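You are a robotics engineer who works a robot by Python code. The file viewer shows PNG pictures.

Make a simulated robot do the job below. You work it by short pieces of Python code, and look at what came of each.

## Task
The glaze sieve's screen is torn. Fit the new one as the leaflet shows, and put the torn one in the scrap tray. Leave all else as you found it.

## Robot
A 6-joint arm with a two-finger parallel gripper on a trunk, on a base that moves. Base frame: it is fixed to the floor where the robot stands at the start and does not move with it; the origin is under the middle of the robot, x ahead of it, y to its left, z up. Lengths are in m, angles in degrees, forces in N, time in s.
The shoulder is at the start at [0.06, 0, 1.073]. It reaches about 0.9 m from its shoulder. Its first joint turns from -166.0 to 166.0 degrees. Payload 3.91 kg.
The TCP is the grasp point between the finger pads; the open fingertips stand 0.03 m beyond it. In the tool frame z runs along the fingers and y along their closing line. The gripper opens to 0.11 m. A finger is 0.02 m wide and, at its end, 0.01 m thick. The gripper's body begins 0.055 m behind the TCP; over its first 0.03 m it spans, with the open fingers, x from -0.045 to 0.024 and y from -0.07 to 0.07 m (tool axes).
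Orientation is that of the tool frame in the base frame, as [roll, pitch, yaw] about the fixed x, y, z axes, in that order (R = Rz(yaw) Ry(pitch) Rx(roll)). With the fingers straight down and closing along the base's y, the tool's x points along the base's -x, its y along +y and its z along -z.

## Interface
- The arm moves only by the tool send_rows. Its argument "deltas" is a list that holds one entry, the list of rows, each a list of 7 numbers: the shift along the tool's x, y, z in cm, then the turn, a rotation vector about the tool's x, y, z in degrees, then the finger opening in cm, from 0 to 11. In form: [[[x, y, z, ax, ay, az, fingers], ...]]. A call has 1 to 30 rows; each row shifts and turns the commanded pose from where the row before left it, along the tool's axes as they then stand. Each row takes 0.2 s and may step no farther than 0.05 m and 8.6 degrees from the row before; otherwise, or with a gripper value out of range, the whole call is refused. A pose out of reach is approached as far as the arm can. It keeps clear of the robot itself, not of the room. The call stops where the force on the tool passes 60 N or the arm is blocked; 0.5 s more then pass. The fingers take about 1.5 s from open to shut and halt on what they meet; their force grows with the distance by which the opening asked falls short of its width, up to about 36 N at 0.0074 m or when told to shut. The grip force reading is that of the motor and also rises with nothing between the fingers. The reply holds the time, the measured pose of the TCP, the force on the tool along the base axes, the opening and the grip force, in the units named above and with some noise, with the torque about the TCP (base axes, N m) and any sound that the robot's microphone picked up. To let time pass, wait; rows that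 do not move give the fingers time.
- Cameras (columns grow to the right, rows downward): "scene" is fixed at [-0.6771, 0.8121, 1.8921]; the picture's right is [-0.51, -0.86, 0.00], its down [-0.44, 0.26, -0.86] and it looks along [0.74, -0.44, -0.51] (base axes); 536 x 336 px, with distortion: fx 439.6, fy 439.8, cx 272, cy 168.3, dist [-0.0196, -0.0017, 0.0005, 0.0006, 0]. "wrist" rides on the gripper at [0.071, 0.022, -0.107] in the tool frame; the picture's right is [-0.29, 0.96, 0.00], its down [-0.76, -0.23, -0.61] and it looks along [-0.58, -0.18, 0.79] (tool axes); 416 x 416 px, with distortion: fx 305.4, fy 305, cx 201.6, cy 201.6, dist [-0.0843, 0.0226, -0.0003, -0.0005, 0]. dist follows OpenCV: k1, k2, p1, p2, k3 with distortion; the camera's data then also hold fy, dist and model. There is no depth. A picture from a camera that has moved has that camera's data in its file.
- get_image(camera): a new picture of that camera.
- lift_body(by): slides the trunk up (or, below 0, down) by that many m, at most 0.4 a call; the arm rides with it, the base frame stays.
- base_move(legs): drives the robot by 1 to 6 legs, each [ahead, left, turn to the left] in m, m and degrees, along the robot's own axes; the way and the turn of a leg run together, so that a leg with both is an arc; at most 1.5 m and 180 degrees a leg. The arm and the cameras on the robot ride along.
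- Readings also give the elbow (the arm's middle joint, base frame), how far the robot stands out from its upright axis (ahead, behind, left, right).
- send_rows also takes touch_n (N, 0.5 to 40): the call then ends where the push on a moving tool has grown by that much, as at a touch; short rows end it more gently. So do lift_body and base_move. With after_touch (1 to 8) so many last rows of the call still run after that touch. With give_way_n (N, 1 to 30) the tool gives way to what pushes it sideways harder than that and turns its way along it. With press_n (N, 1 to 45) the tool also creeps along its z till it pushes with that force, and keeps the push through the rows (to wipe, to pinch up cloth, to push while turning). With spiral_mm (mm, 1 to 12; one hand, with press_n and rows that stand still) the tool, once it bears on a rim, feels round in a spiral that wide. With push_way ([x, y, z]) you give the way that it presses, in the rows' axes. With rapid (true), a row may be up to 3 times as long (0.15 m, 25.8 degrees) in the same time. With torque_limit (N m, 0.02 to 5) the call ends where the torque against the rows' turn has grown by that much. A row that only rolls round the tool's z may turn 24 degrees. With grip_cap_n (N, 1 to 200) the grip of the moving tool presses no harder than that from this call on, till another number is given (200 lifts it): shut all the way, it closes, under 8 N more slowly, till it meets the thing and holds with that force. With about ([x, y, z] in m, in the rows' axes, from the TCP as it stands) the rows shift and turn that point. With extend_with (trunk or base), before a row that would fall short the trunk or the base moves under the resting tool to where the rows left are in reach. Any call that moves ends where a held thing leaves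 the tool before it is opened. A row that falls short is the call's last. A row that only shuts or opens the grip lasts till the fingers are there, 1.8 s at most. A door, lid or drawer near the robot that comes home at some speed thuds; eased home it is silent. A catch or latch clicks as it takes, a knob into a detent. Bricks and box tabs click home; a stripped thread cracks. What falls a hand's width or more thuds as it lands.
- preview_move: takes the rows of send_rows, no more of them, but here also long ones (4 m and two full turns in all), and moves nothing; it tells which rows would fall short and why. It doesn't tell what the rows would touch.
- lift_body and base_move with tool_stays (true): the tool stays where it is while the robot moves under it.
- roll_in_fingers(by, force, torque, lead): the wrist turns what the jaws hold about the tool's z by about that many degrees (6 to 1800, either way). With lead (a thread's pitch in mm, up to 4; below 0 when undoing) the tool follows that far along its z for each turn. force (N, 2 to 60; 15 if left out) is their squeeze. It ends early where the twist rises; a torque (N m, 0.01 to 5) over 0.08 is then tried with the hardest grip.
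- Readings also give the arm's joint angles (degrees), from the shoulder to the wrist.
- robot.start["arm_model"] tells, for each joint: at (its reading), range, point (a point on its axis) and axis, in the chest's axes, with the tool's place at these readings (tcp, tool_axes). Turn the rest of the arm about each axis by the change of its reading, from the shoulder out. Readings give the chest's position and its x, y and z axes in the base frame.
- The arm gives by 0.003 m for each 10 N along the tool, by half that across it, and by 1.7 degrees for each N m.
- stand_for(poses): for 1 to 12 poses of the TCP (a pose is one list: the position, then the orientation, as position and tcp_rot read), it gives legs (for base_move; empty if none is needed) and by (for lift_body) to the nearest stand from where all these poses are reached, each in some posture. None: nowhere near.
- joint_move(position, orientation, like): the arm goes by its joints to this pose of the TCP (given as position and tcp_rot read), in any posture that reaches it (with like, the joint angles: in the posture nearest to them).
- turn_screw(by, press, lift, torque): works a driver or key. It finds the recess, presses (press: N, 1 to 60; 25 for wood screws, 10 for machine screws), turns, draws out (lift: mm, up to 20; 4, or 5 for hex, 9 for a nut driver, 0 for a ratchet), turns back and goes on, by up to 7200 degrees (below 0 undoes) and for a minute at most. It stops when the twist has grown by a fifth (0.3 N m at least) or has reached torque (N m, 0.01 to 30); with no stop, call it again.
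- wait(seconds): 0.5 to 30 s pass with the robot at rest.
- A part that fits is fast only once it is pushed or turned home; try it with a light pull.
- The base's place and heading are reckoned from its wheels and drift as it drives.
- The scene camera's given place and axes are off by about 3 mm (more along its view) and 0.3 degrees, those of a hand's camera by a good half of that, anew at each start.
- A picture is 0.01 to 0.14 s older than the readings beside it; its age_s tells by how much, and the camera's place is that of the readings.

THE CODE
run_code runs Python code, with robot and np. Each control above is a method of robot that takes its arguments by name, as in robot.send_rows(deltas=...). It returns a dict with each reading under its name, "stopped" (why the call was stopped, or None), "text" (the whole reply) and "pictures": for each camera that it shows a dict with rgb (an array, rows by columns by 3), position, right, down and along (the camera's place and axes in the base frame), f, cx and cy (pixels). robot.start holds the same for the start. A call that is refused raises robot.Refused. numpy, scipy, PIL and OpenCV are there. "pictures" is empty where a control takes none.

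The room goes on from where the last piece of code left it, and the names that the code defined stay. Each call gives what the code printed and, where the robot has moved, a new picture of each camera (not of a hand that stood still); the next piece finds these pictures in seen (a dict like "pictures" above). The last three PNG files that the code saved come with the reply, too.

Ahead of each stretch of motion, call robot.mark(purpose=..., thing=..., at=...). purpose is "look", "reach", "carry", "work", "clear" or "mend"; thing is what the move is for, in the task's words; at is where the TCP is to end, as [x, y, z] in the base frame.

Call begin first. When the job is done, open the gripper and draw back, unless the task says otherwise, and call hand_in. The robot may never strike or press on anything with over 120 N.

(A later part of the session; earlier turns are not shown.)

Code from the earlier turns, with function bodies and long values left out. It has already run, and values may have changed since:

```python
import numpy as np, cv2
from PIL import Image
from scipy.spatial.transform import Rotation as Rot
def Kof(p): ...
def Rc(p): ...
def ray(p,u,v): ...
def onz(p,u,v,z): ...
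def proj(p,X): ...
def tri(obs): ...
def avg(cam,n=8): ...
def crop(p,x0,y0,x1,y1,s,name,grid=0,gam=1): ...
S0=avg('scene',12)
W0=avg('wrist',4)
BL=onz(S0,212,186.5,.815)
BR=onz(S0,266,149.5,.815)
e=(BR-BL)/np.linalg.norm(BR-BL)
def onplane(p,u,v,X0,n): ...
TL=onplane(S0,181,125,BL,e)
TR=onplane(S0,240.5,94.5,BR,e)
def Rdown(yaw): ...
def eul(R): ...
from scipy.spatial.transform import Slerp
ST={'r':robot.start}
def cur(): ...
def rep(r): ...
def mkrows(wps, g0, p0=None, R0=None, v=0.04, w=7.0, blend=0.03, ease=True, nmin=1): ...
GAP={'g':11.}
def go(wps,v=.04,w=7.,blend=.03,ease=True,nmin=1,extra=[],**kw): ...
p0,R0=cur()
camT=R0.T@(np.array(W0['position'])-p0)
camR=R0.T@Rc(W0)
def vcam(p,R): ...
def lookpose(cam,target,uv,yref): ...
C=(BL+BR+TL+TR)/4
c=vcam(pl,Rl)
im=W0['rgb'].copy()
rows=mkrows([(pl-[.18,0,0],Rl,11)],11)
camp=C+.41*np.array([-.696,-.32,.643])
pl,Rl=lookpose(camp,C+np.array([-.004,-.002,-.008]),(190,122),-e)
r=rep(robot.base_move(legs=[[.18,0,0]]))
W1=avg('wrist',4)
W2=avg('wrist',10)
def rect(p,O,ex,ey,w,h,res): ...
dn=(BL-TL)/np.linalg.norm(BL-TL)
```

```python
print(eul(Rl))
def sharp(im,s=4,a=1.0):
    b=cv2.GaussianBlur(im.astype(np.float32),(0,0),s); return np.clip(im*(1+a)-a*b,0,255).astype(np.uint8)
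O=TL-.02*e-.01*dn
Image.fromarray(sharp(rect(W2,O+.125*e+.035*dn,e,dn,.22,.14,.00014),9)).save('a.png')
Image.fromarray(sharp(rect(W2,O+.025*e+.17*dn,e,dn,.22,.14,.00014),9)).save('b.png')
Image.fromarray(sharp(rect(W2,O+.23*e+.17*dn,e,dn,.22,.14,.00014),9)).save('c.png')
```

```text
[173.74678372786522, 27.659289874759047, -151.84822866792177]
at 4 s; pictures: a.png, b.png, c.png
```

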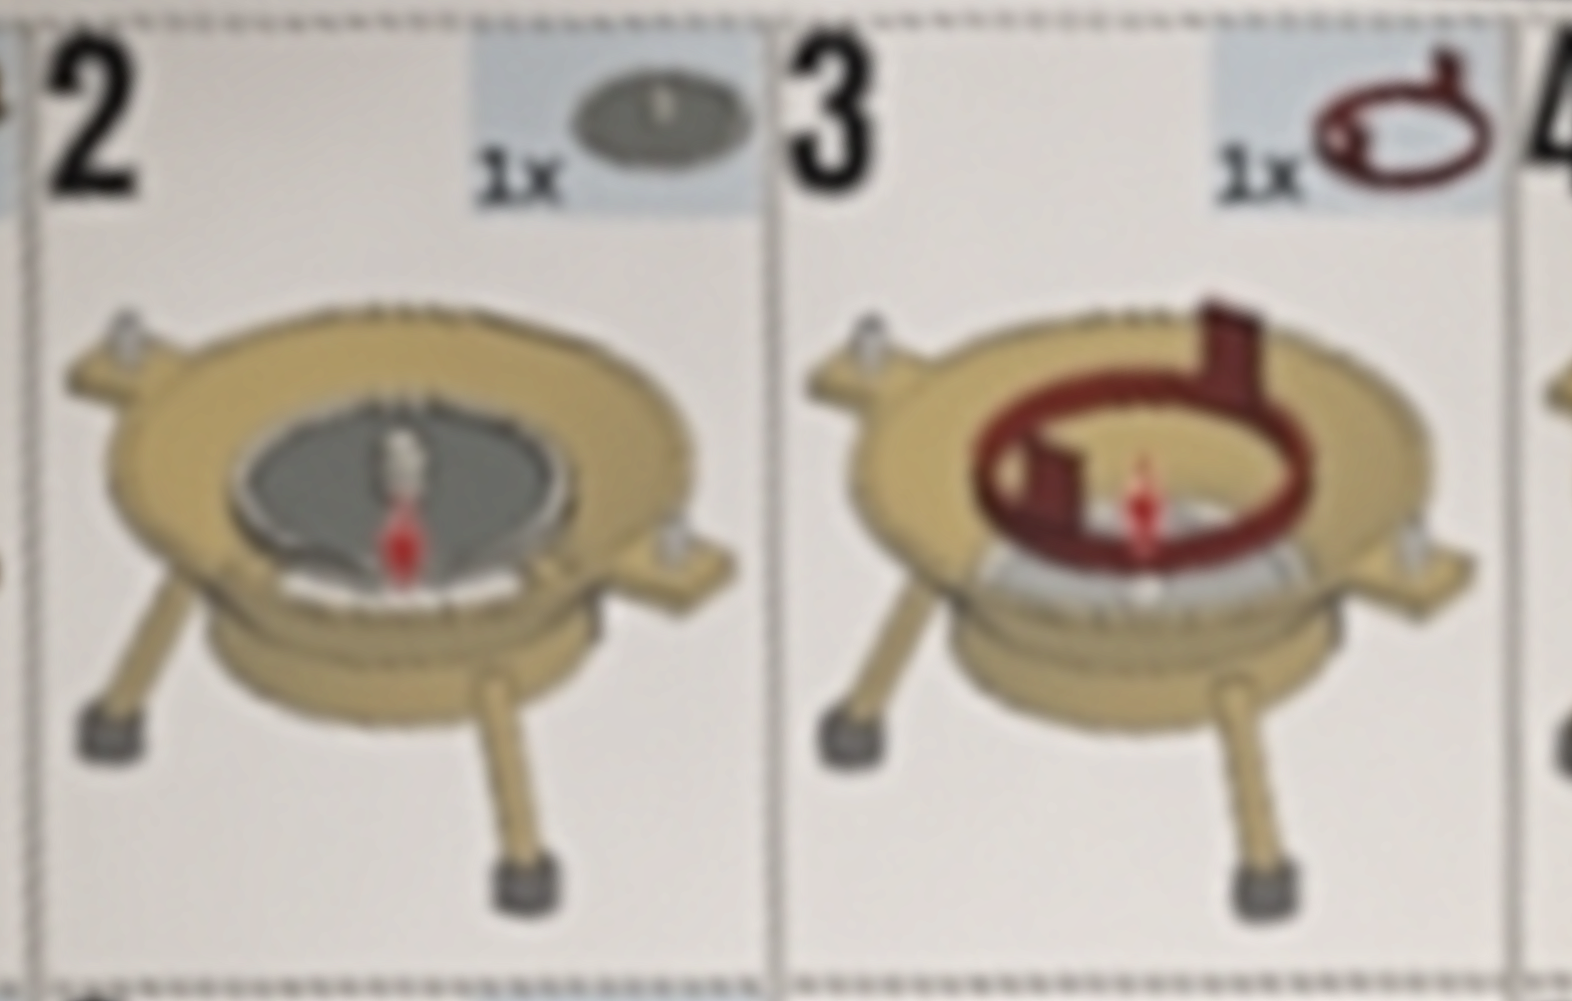

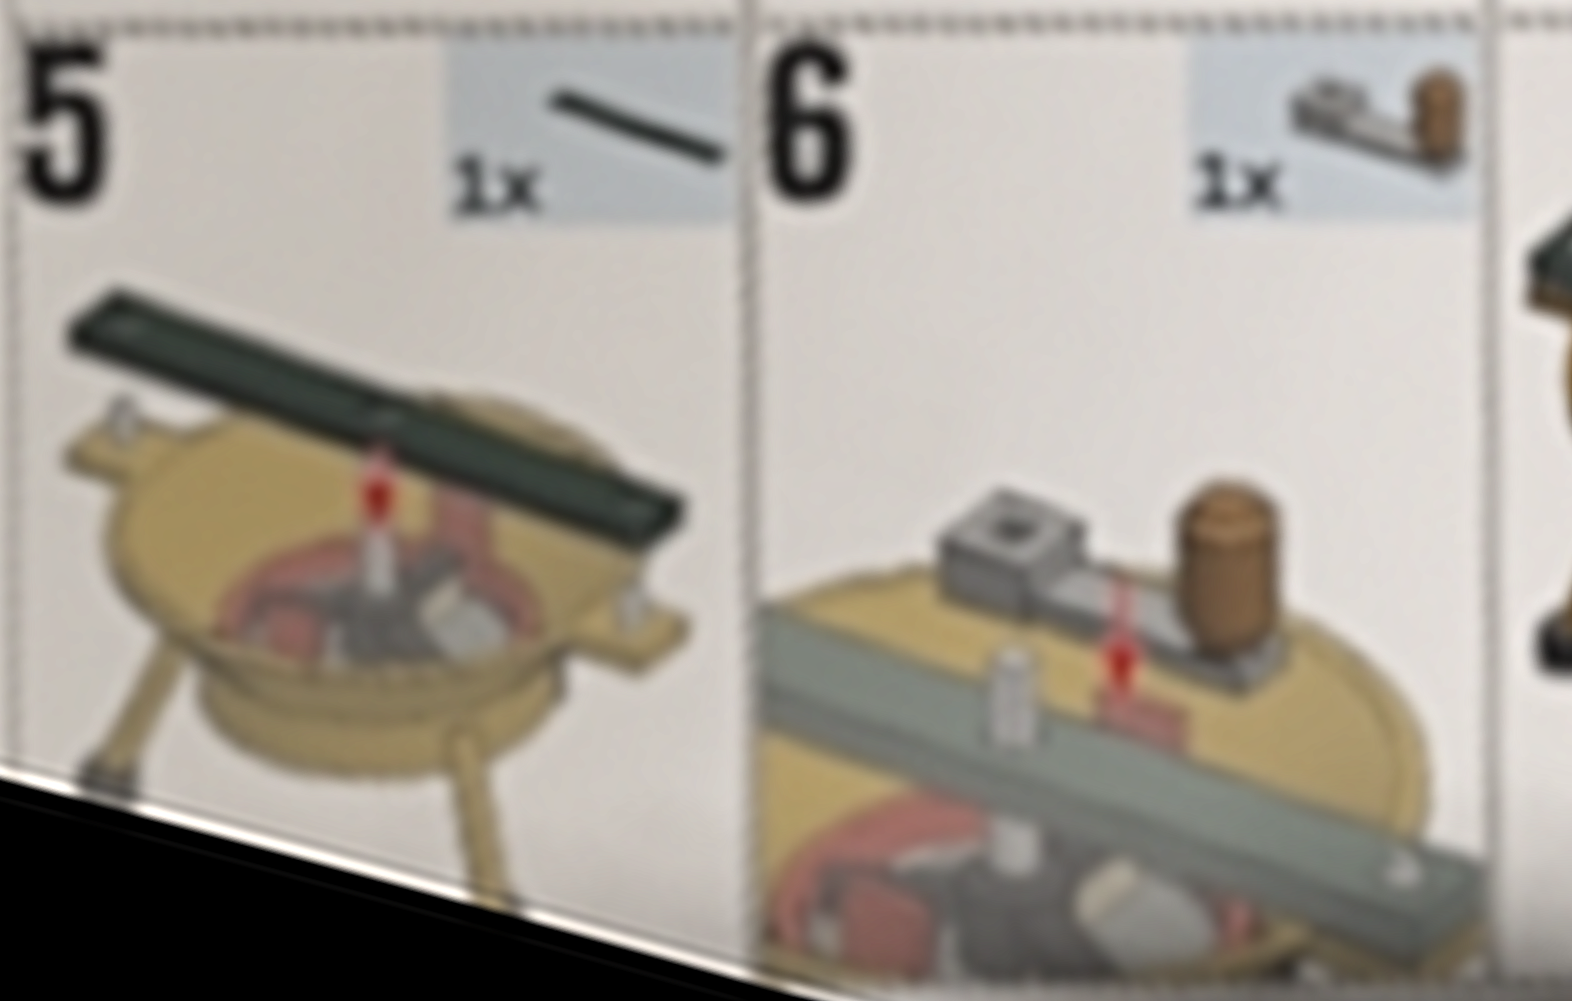

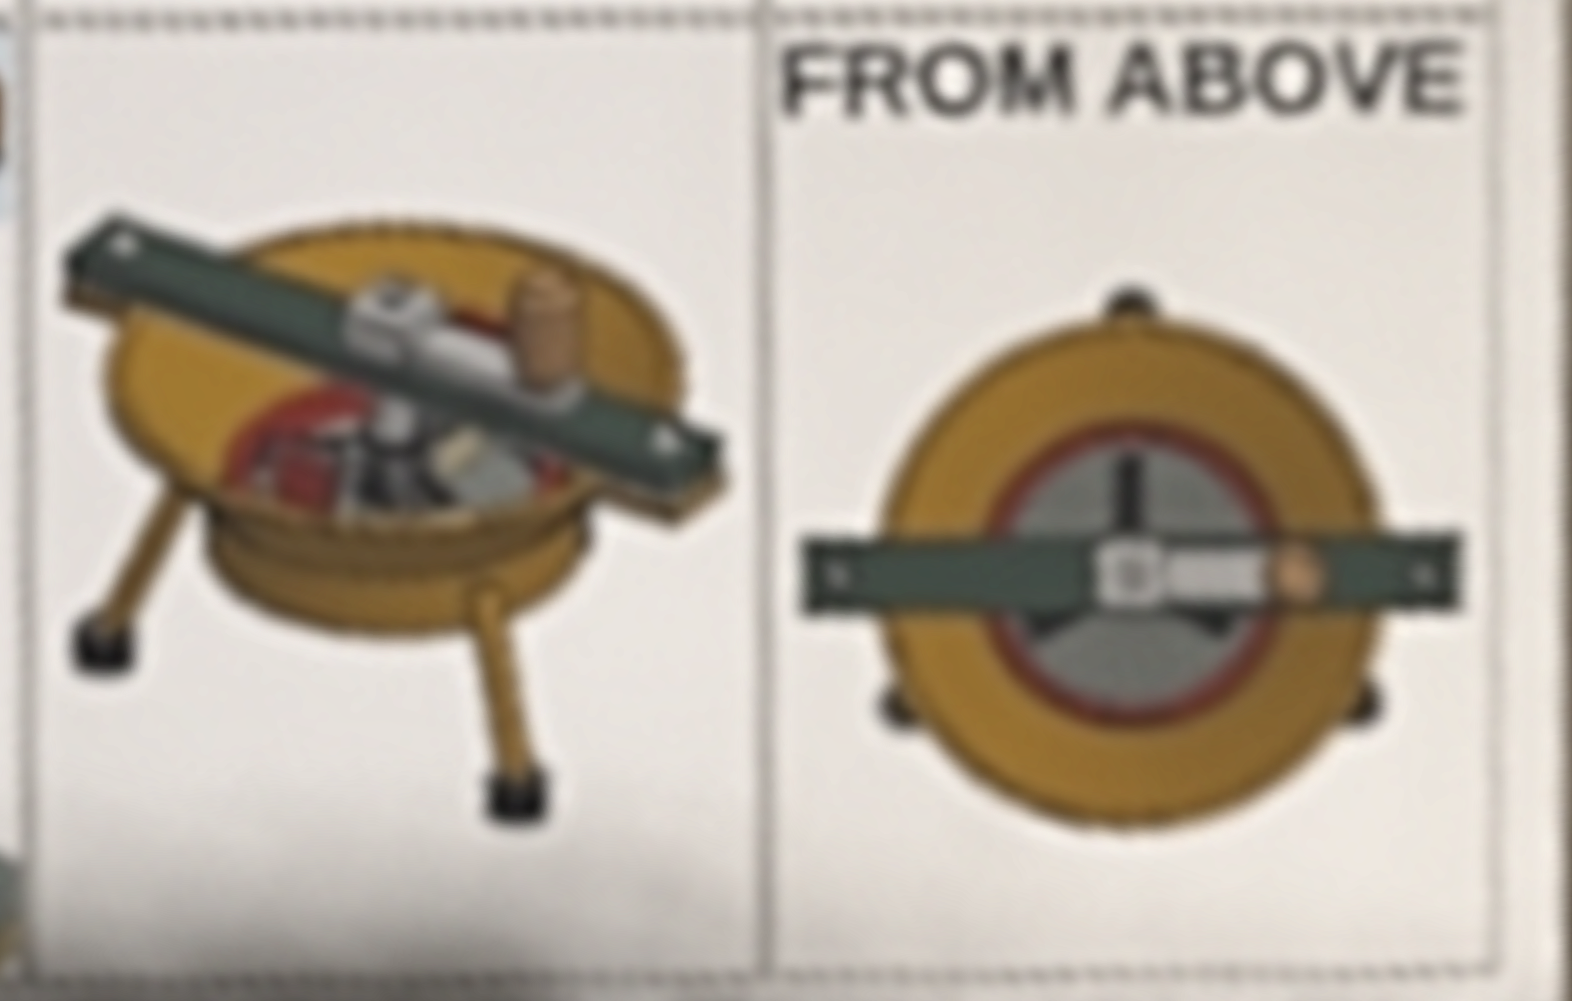

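```python
P4=O+.39*e+.10*dn
camA=np.array([.715,-.06,1.215])
yA=Rot.from_euler('z',14,degrees=True).apply(-e)
pA,RA=lookpose(camA,P4,(150,178),yA)
print(pA,eul(RA),np.degrees(Rot.from_matrix(Rl.T@RA).magnitude()))
robot.mark(purpose='look',thing='leaflet',at=pA.tolist())
go([(pA,RA,11)])
W3=avg('wrist',10)
Image.fromarray(sharp(rect(W3,O+.23*e+.025*dn,e,dn,.22,.155,.00016),8)).save('a.png')
```

```text
[ 0.8297 -0.0461  1.155 ] [-168.03685491775155, 25.614286918465986, -151.24441691447035] 18.068798627678692
t 5.8 pos [0.8277, -0.0474, 1.1578] rot [-168.0, 25.8, -151.1] F [-0.3, 0.4, 0.1] M [-0.01, 0.0, -0.02] gap 0.1098 grip 0.1 stopped None
    joint angles: [6.2, 31.5, 0.0, 63.7, 5.1, 56.9, -34.0]
    joints allow a turn about the tool's z of: [200.0, -140.0]
at 6 s; pictures: scene, wrist, a.png
```

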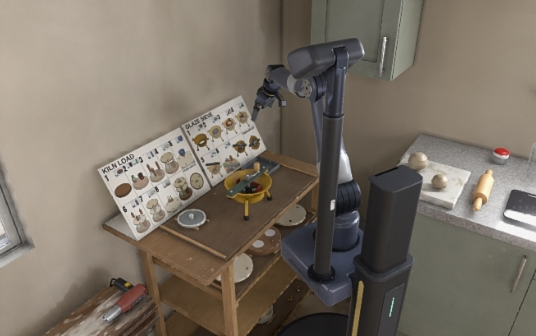

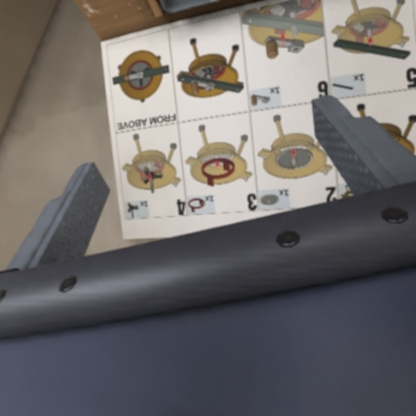

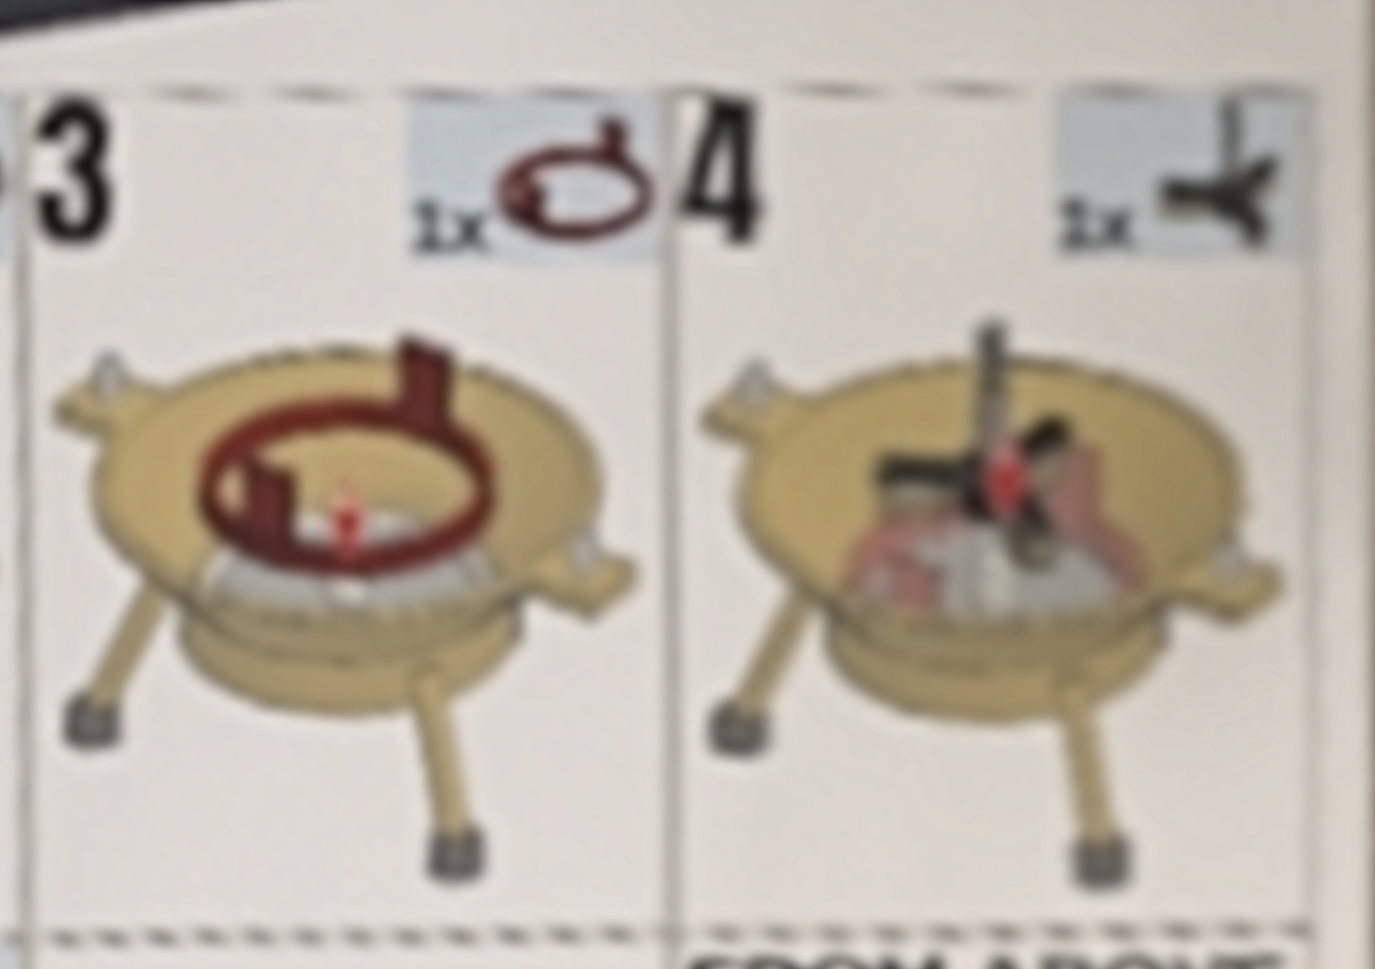

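```python
def tcp_of(c):
    R=Rc(c)@camR.T; return np.array(c['position'])-R@camT,R
for c,(p,R) in ((W2,(pl,Rl)),(W3,(pA,RA))):
    q,Q=tcp_of(c); print(q-p,np.degrees(Rot.from_matrix(Q@R.T).as_rotvec()))
r=robot.get_image(camera='wrist'); print(r['text']); print(r.keys())
for i in range(5): print(robot.get_image(camera='wrist')['pictures']['wrist']['position'])
print(ST['r']['text'])
```

```text
[ 0.0021  0.0006 -0.0008] [ 0.1046  0.2498 -0.0713]
[-0.0027 -0.0015  0.0022] [ 0.1636 -0.2121  0.066 ]
taken
dict_keys(['stopped', 'text', 'taken', 'pictures'])
[ 0.7121 -0.0618  1.2167]
[ 0.7121 -0.0618  1.2167]
[ 0.7121 -0.0618  1.2167]
[ 0.7121 -0.0618  1.2167]
[ 0.7121 -0.0618  1.2167]
time_s: 5.8
position: [0.8277, -0.0474, 1.1578]
tcp_rot: [-168.0, 25.8, -151.1]
contact_force: [-0.3, 0.4, 0.1]
moment: [-0.01, 0.0, -0.02]
finger_gap: 0.1098
grip_force: 0.1
joint angles: [6.2, 31.5, 0.0, 63.7, 5.1, 56.9, -34.0]
elbow: [0.4026, -0.0195, 1.4006]
joints allow a turn about the tool's z of: [200.0, -140.0]
trunk travel left (down, up): [-0.513, 0.077]
robot x, y, heading: [0.1748, 0.003, 0.2]
stands out: [0.699, 0.296, 0.296, 0.296]
chest position: [0.1777, 0.0009, 1.073]
chest axes: [[1.0, 0.0006, -0.0009], [-0.0006, 1.0, -0.0003], [0.0009, 0.0003, 1.0]]
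at 6 s; pictures: none, as the robot has not moved
```

```python
m1=np.array([0.8474,-0.0432,1.1442]);M1=Rot.from_euler('xyz',[173.6,27.5,-151.8],degrees=True).as_matrix()
CMD={'R':Rl@M1.T@RA}; CMD['p']=pl+Rl@M1.T@(pA-m1)
print(CMD['p'],eul(CMD['R']))
def integ(rows):
    p,R=CMD['p'].copy(),CMD['R'].copy()
    for r in rows:
        p=p+R@np.array(r[:3])/100; R=R@Rot.from_rotvec(np.radians(r[3:6])).as_matrix()
    return p,R
LOG=[]
def send(rows,**kw):
    r=rep(robot.send_rows(deltas=[rows],**kw))
    CMD['p'],CMD['R']=integ(rows); GAP['g']=rows[-1][6]
    p,R=cur()
    print('    meas-cmd mm',(p-CMD['p'])*1000,'deg',np.degrees(Rot.from_matrix(R@CMD['R'].T).as_rotvec()).round(2),'chest',r['chest position'])
    LOG.append((rows,kw,r['text']))
    if r['stopped']: CMD['p'],CMD['R']=p,R
    return r
def go(wps,v=.04,w=7.,blend=.03,ease=True,nmin=1,extra=[],**kw):
    rows=mkrows(wps,GAP['g'],CMD['p'],CMD['R'],v=v,w=w,blend=blend,ease=ease,nmin=nmin)+extra
    for i in range(0,len(rows),30):
        r=send(rows[i:i+30],**kw)
        if r['stopped']: break
    return r
def hold(g,n=1): return [[0,0,0,0,0,0,g]]*n
yaw0=115.3
eu=np.array([.427,-.904,0]);en=np.array([.904,.427,0])
pB=np.array([.647,.132,1.115])+.06*eu
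robot.mark(purpose='reach',thing='crank',at=pB.tolist())
go([(pB,Rdown(yaw0),11)],extra=hold(11,1))
W4=avg('wrist',10);S4=avg('scene',8)
print(tcp_of(W4)[0]-CMD['p'])
crop(W4,0,0,416,280,4,'a.png',20)
```

```text
[ 0.8281 -0.0477  1.1576] [-167.89077519220263, 25.772313043339242, -151.29727028406876]
t 9.3 pos [0.6708, 0.0775, 1.115] rot [180.0, 0.1, -64.6] F [-0.1, 0.7, -0.4] M [0.02, 0.02, 0.0] gap 0.1098 grip 0.1 stopped None
    joint angles: [-10.0, 23.6, 0.0, 78.2, 0.0, 78.2, -105.2]
    joints allow a turn about the tool's z of: [270.0, -60.0]
    meas-cmd mm [-1.821  -0.2598  0.0012] deg [0.09 0.04 0.1 ] chest [0.1775, 0.0012, 1.073]
[-0.0014  0.0002  0.0001]
at 9 s; pictures: scene, wrist, a.png
```

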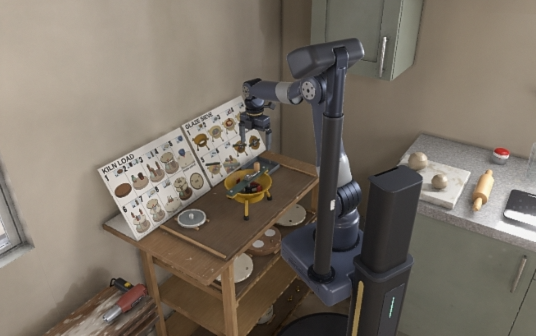

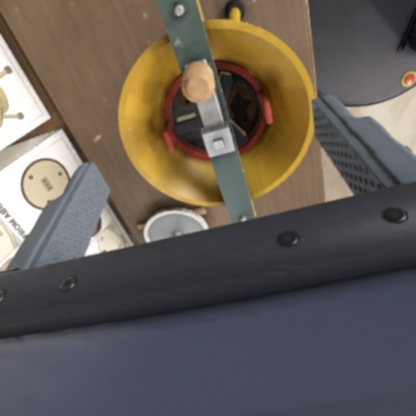

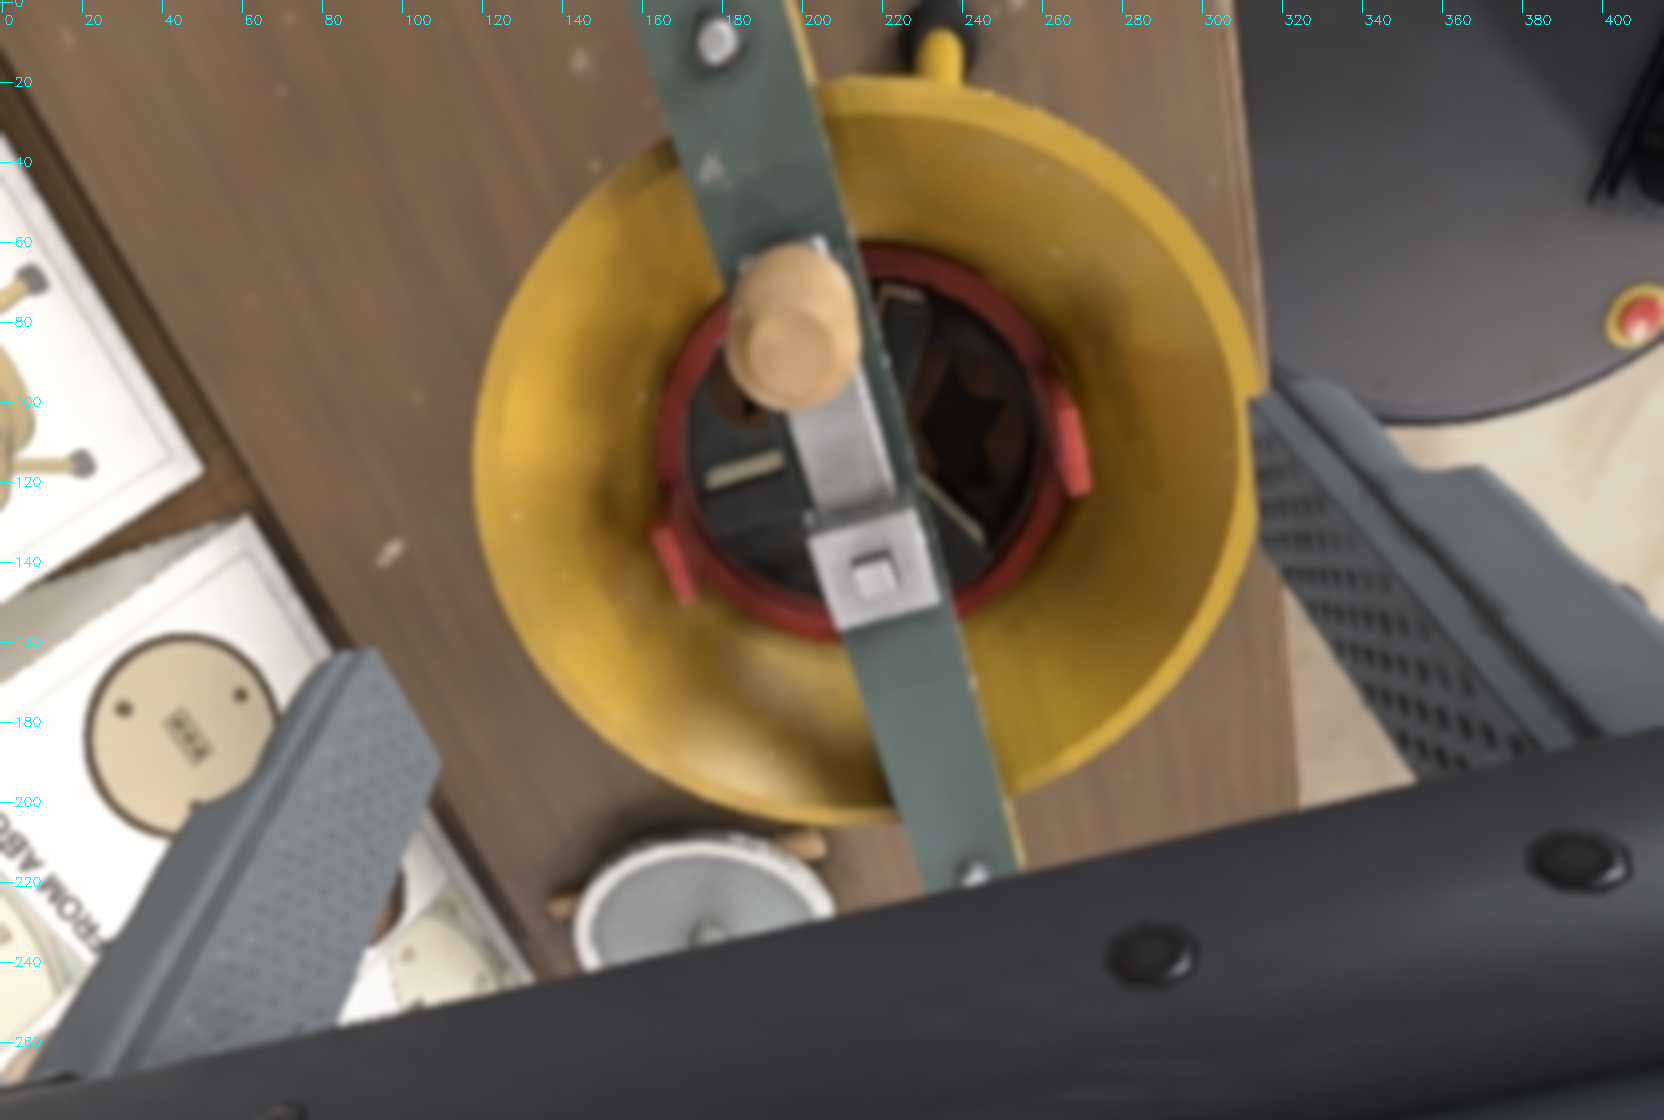

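```python
for n,a,b in [('pinR',(263.2,166.6),(178.4,10)),('pinL',(230.7,190.6),(243,219)),('hub',(247.3,175.6),(217.8,142.5)),('knob',(256.2,163),(196.5,88)),('speck',(214.3,193),(96.7,137.5)),('newpin',(190.8,214.5),(177,235))]:
    print(n,tri([(S0,*a),(W4,*b)]))
def top(p,c,z,half,res,name,step=.01,gam=1):
    # top view: right = eu, up = en
    O=np.array([c[0],c[1],z])-half*eu+half*en
    im=rect(p,O,eu,-en,2*half,2*half,res).copy()
    if gam!=1: im=((im/255.)**gam*255).astype(np.uint8)
    N=im.shape[0]
    for k in range(-int(half/step),int(half/step)+1):
        X=int(round((half+k*step)/res))
        cv2.line(im,(X,0),(X,10),(0,255,255),1);cv2.putText(im,str(int(round(k*step*1000))),(X-8,22),0,.4,(0,255,255),1)
        cv2.line(im,(0,X),(10,X),(0,255,255),1);cv2.putText(im,str(-int(round(k*step*1000))),(12,X+4),0,.4,(0,255,255),1)
    cv2.drawMarker(im,(int(half/res),int(half/res)),(0,255,0),cv2.MARKER_CROSS,14,1)
    if name: Image.fromarray(im).save(name)
    return im
_=top(W4,(.647,.132),.95,.13,.0002,'a.png')
```

```text
pinR (array([0.6979, 0.0302, 0.9537]), [0.0024, 0.0024])
pinL (array([0.6028, 0.2282, 0.9548]), [0.0026, 0.0026])
hub (array([0.6503, 0.1307, 0.9663]), [0.0024, 0.0024])
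knob (array([0.677 , 0.075 , 0.9947]), [0.002, 0.002])
speck (array([0.8048, 0.2158, 0.8222]), [0.0017, 0.0017])
newpin (array([0.6746, 0.3708, 0.8473]), [0.0054, 0.0054])
at 9 s; pictures: a.png
```

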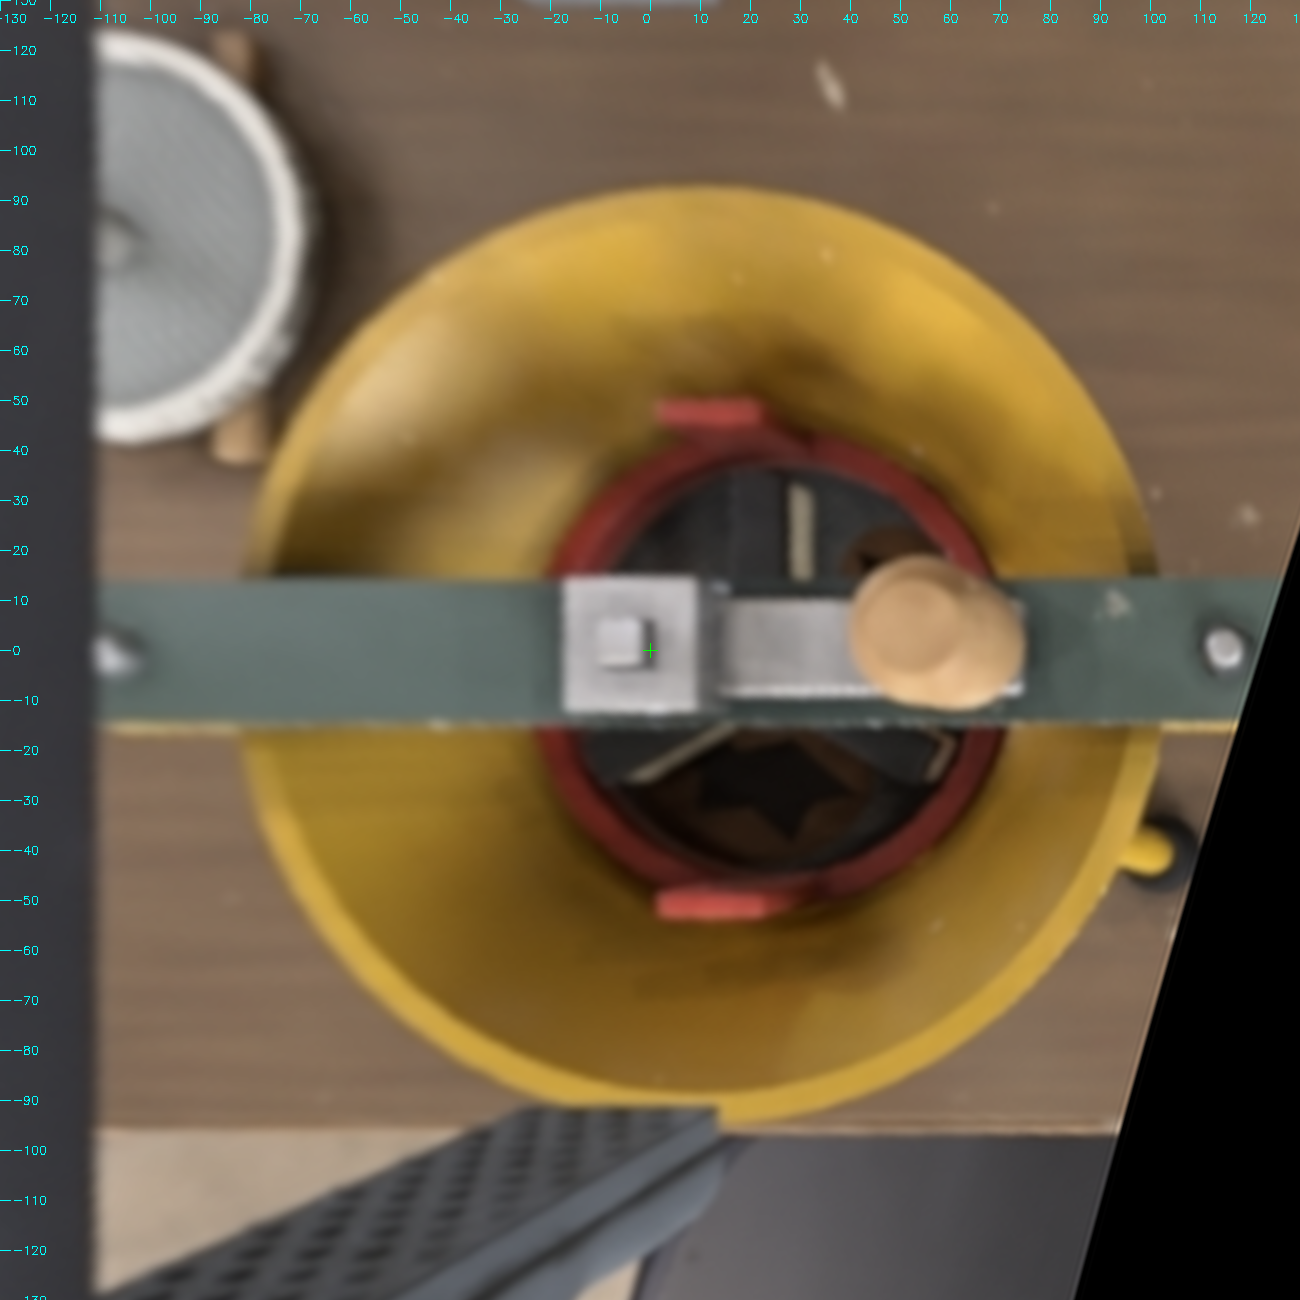

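```python
def UW(u,w,z): return np.array([.647,.132,0])+u*eu+w*en+np.array([0,0,z])
def toUW(p): d=np.array(p)-np.array([.647,.132,0]); return np.array([d@eu/(eu@eu),d@en/(en@en),d[2]])
Rg=Rdown(115.4)
pC=UW(.004,0,1.025)
robot.mark(purpose='reach',thing='crank',at=pC.tolist())
go([(pC,Rg,5.5)],v=.03,extra=hold(5.5,1))
W5=avg('wrist',8)
print(toUW(tcp_of(W5)[0]))
crop(W5,80,0,360,260,5,'a.png',10)
crop(W4,150,0,270,230,6,'b.png',10)
```

```text
t 11.3 pos [0.6496, 0.1284, 1.0256] rot [179.8, -0.3, -64.9] F [0.4, 0.3, 0.4] M [0.01, 0.0, 0.02] gap 0.0553 grip 0.0 stopped None
    joint angles: [-17.2, 28.0, 0.0, 88.6, -0.2, 63.6, -97.8]
    joints allow a turn about the tool's z of: [270.0, -70.0]
    meas-cmd mm [0.8925 0.0166 0.5989] deg [-0.36  0.05 -0.3 ] chest [0.1763, 0.0008, 1.0737]
[ 0.0043 -0.0003  1.0255]
at 11 s; pictures: scene, wrist, a.png, b.png
```

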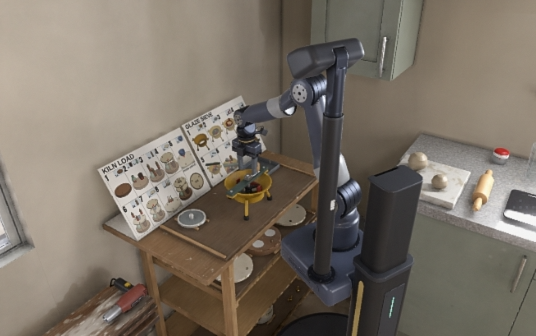

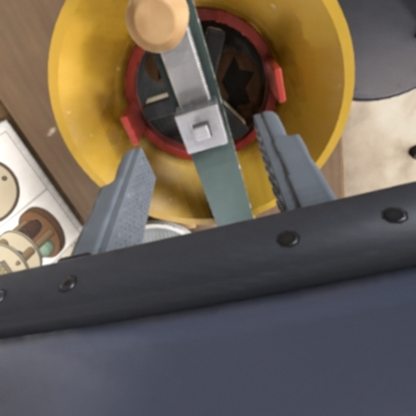

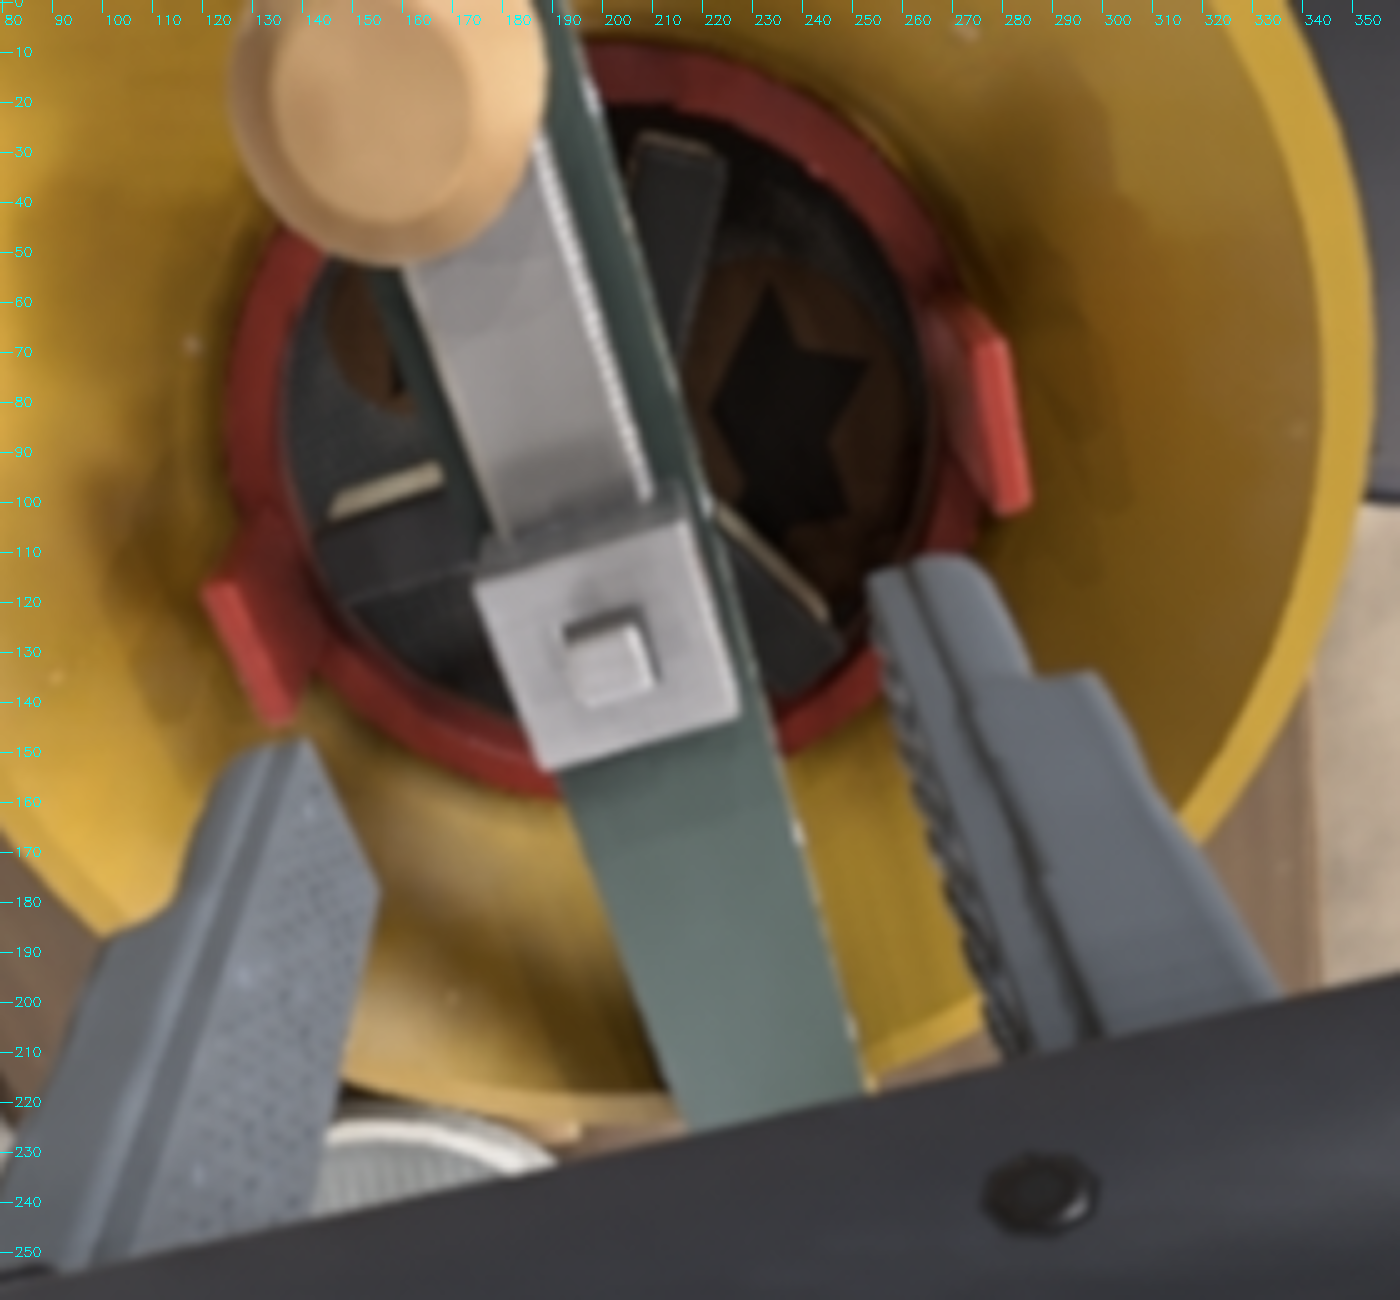

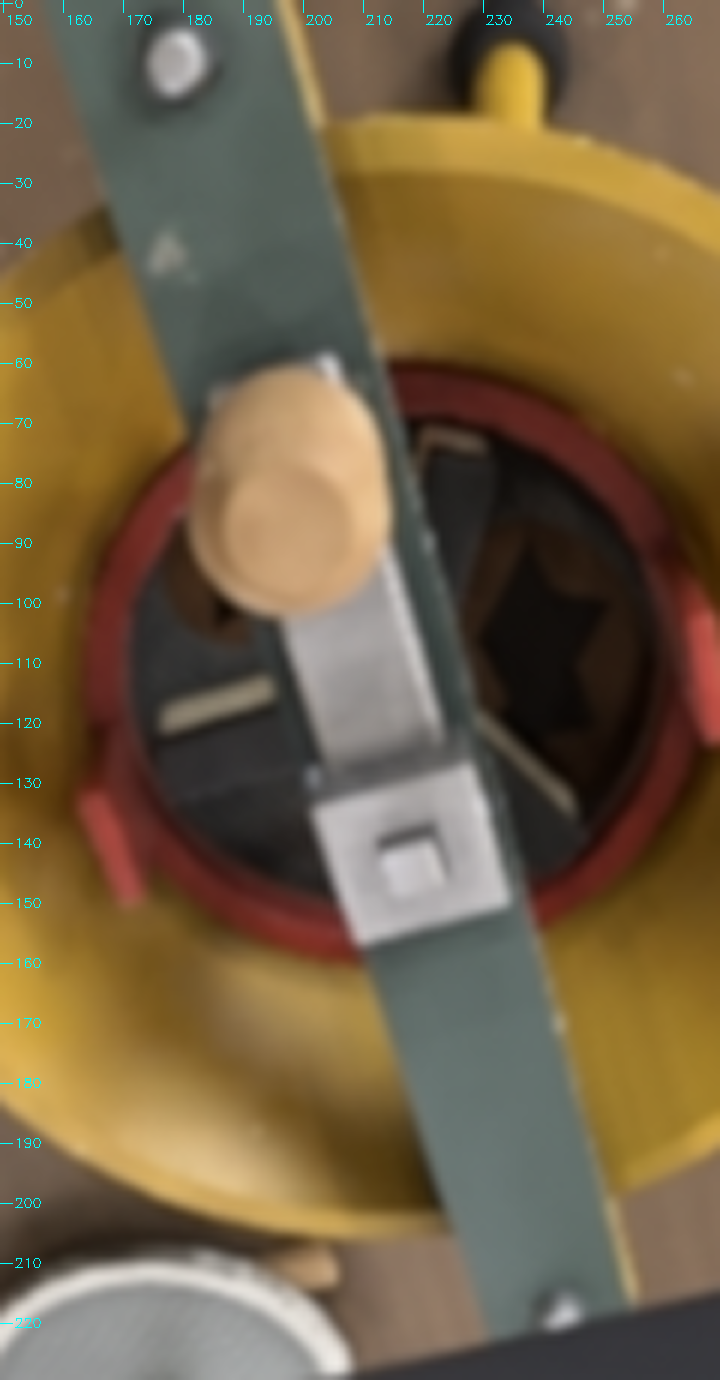

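```python
F={'hubA':((201.3,133.6),(174.3,116.6)),'hubB':((228.2,126.2),(216.6,103)),'hubC':((234.7,150),(227.2,142.5)),'hubD':((209.4,157.3),(188.3,154.4)),
'knob':((197.5,87.8),(153.8,21.3)),'tabBack1':((164.5,131.6),(123.2,116.5)),'tabBack2':((171.2,150),(134.7,144)),'tabFront1':((265,100),(277.3,67.5)),'tabFront2':((269.3,122.7),(282.7,101.5)),
'barchip':((242.6,170.2),(238.9,165.5)),'barchip2':((220.8,89.5),(197.7,18.7)),'tear1':((250.5,99.8),(253.2,72)),'tear2':((237.8,90),(233.7,56)),'bowlspeck':((128.7,128.5),(90.8,134.8)),'matspeck':((96.7,137.5),(52,131.5))}
for k,(a,b) in F.items():
    X,res=tri([(W4,*a),(W5,*b)]); print(k,toUW(X),res)
for z in (.96,.965,.97):
    print(z,[np.round(toUW(onz(W,*F[k][i],z))[:2]*1000,1).tolist() for i,W in enumerate((W4,W5)) for k in ('hubA','hubC')])
ims=[top(W,UW(.004,0,0),z,.07,.0002,None) for z in (.95,) for W in (W4,W5)]
Image.fromarray(np.hstack(ims)).save('a.png')
# fingertips in the tool frame
for uv in [(140.5,147),(155.5,177.5),(253,114.5)]:
    o,d=ray(W5,*uv);p,R=tcp_of(W5);o=R.T@(o-p);d=R.T@d
    print([o+d*(zz-o[2])/d[2] for zz in (.03,)])
```

```text
hubA [0.0158 0.0127 0.9642] [0.0003, 0.0003]
hubB [ 0.0173 -0.0127  0.9675] [0.0001, 0.0001]
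hubC [-0.0066 -0.0127  0.9695] [0.0003, 0.0003]
hubD [-0.0062  0.0115  0.9714] [0.0003, 0.0003]
knob [ 0.0671 -0.0001  1.0009] [0.0001, 0.0001]
tabBack1 [0.0166 0.0512 0.9366] [0.0003, 0.0003]
tabBack2 [-0.0031  0.0508  0.9405] [0.0002, 0.0002]
tabFront1 [ 0.0153 -0.0536  0.9271] [0.0009, 0.0009]
tabFront2 [-0.0025 -0.0517  0.9414] [0.0005, 0.0005]
barchip [ 0.0889 -0.0212  1.1569] [0.0008, 0.0008]
barchip2 [ 0.0636 -0.0164  1.0089] [0.0002, 0.0002]
tear1 [ 0.0054 -0.0417  0.8882] [0.0004, 0.0004]
tear2 [ 0.0225 -0.0302  0.8952] [0.0, 0.0]
bowlspeck [-0.0049  0.1152  0.8598] [0.0086, 0.0086]
matspeck [-0.0091  0.1785  0.8194] [0.0006, 0.0006]
0.96 [[14.1, 13.1], [-11.5, -12.6], [14.1, 13.9], [-11.5, -11.8]]
0.965 [[16.3, 12.4], [-8.8, -12.8], [15.8, 12.8], [-9.0, -12.1]]
0.97 [[18.6, 11.7], [-6.1, -13.0], [17.6, 11.8], [-6.5, -12.4]]
[array([ 0.0122, -0.0287,  0.03  ])]
[array([-0.007 , -0.0283,  0.03  ])]
[array([0.0126, 0.0285, 0.03  ])]
at 11 s; pictures: a.png
```

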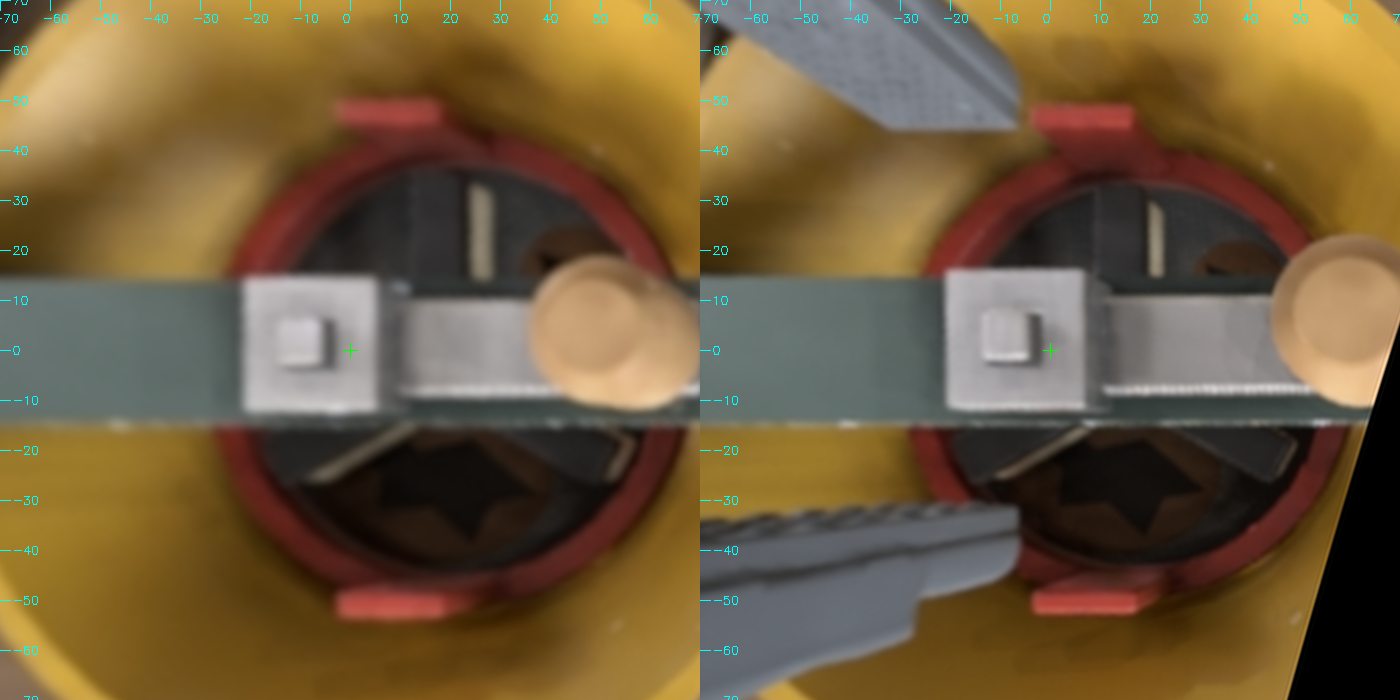

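```python
def toolpt(W,uv,zz):
    o,d=ray(W,*uv);p,R=tcp_of(W);o=R.T@(o-p);d=R.T@d
    return o+d*(zz-o[2])/d[2]
for zz in (.026,.03,.034):
    print(zz,[toolpt(W4,uv,zz)[:2] for uv in [(92.8,161.3),(109.5,190),(311.3,99.5)]],[toolpt(W5,uv,zz)[:2] for uv in [(140.5,147),(155.5,177.5),(253,114.5)]])
crop(W1,60,140,130,210,10,'a.png',5);crop(W1,295,80,365,150,10,'b.png',5)
a=np.array(Image.open('a.png'));b=np.array(Image.open('b.png'))
crop(W5,110,130,180,200,10,'a.png',5);crop(W5,235,95,305,165,10,'b.png',5)
Image.fromarray(np.vstack([np.hstack([a,b]),np.hstack([np.array(Image.open('a.png')),np.array(Image.open('b.png'))])])).save('c.png')
import os;os.remove('a.png');os.remove('b.png')
```

```text
0.026 [array([ 0.0137, -0.0536]), array([-0.0049, -0.0537]), array([0.0139, 0.0547])] [array([ 0.0139, -0.0273]), array([-0.0047, -0.0269]), array([0.0143, 0.0283])]
0.03 [array([ 0.0119, -0.0559]), array([-0.0071, -0.0559]), array([0.0122, 0.0557])] [array([ 0.0122, -0.0287]), array([-0.007 , -0.0283]), array([0.0126, 0.0285])]
0.034 [array([ 0.0102, -0.0581]), array([-0.0094, -0.0582]), array([0.0105, 0.0567])] [array([ 0.0104, -0.0302]), array([-0.0092, -0.0298]), array([0.0109, 0.0287])]
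at 11 s; pictures: c.png
```

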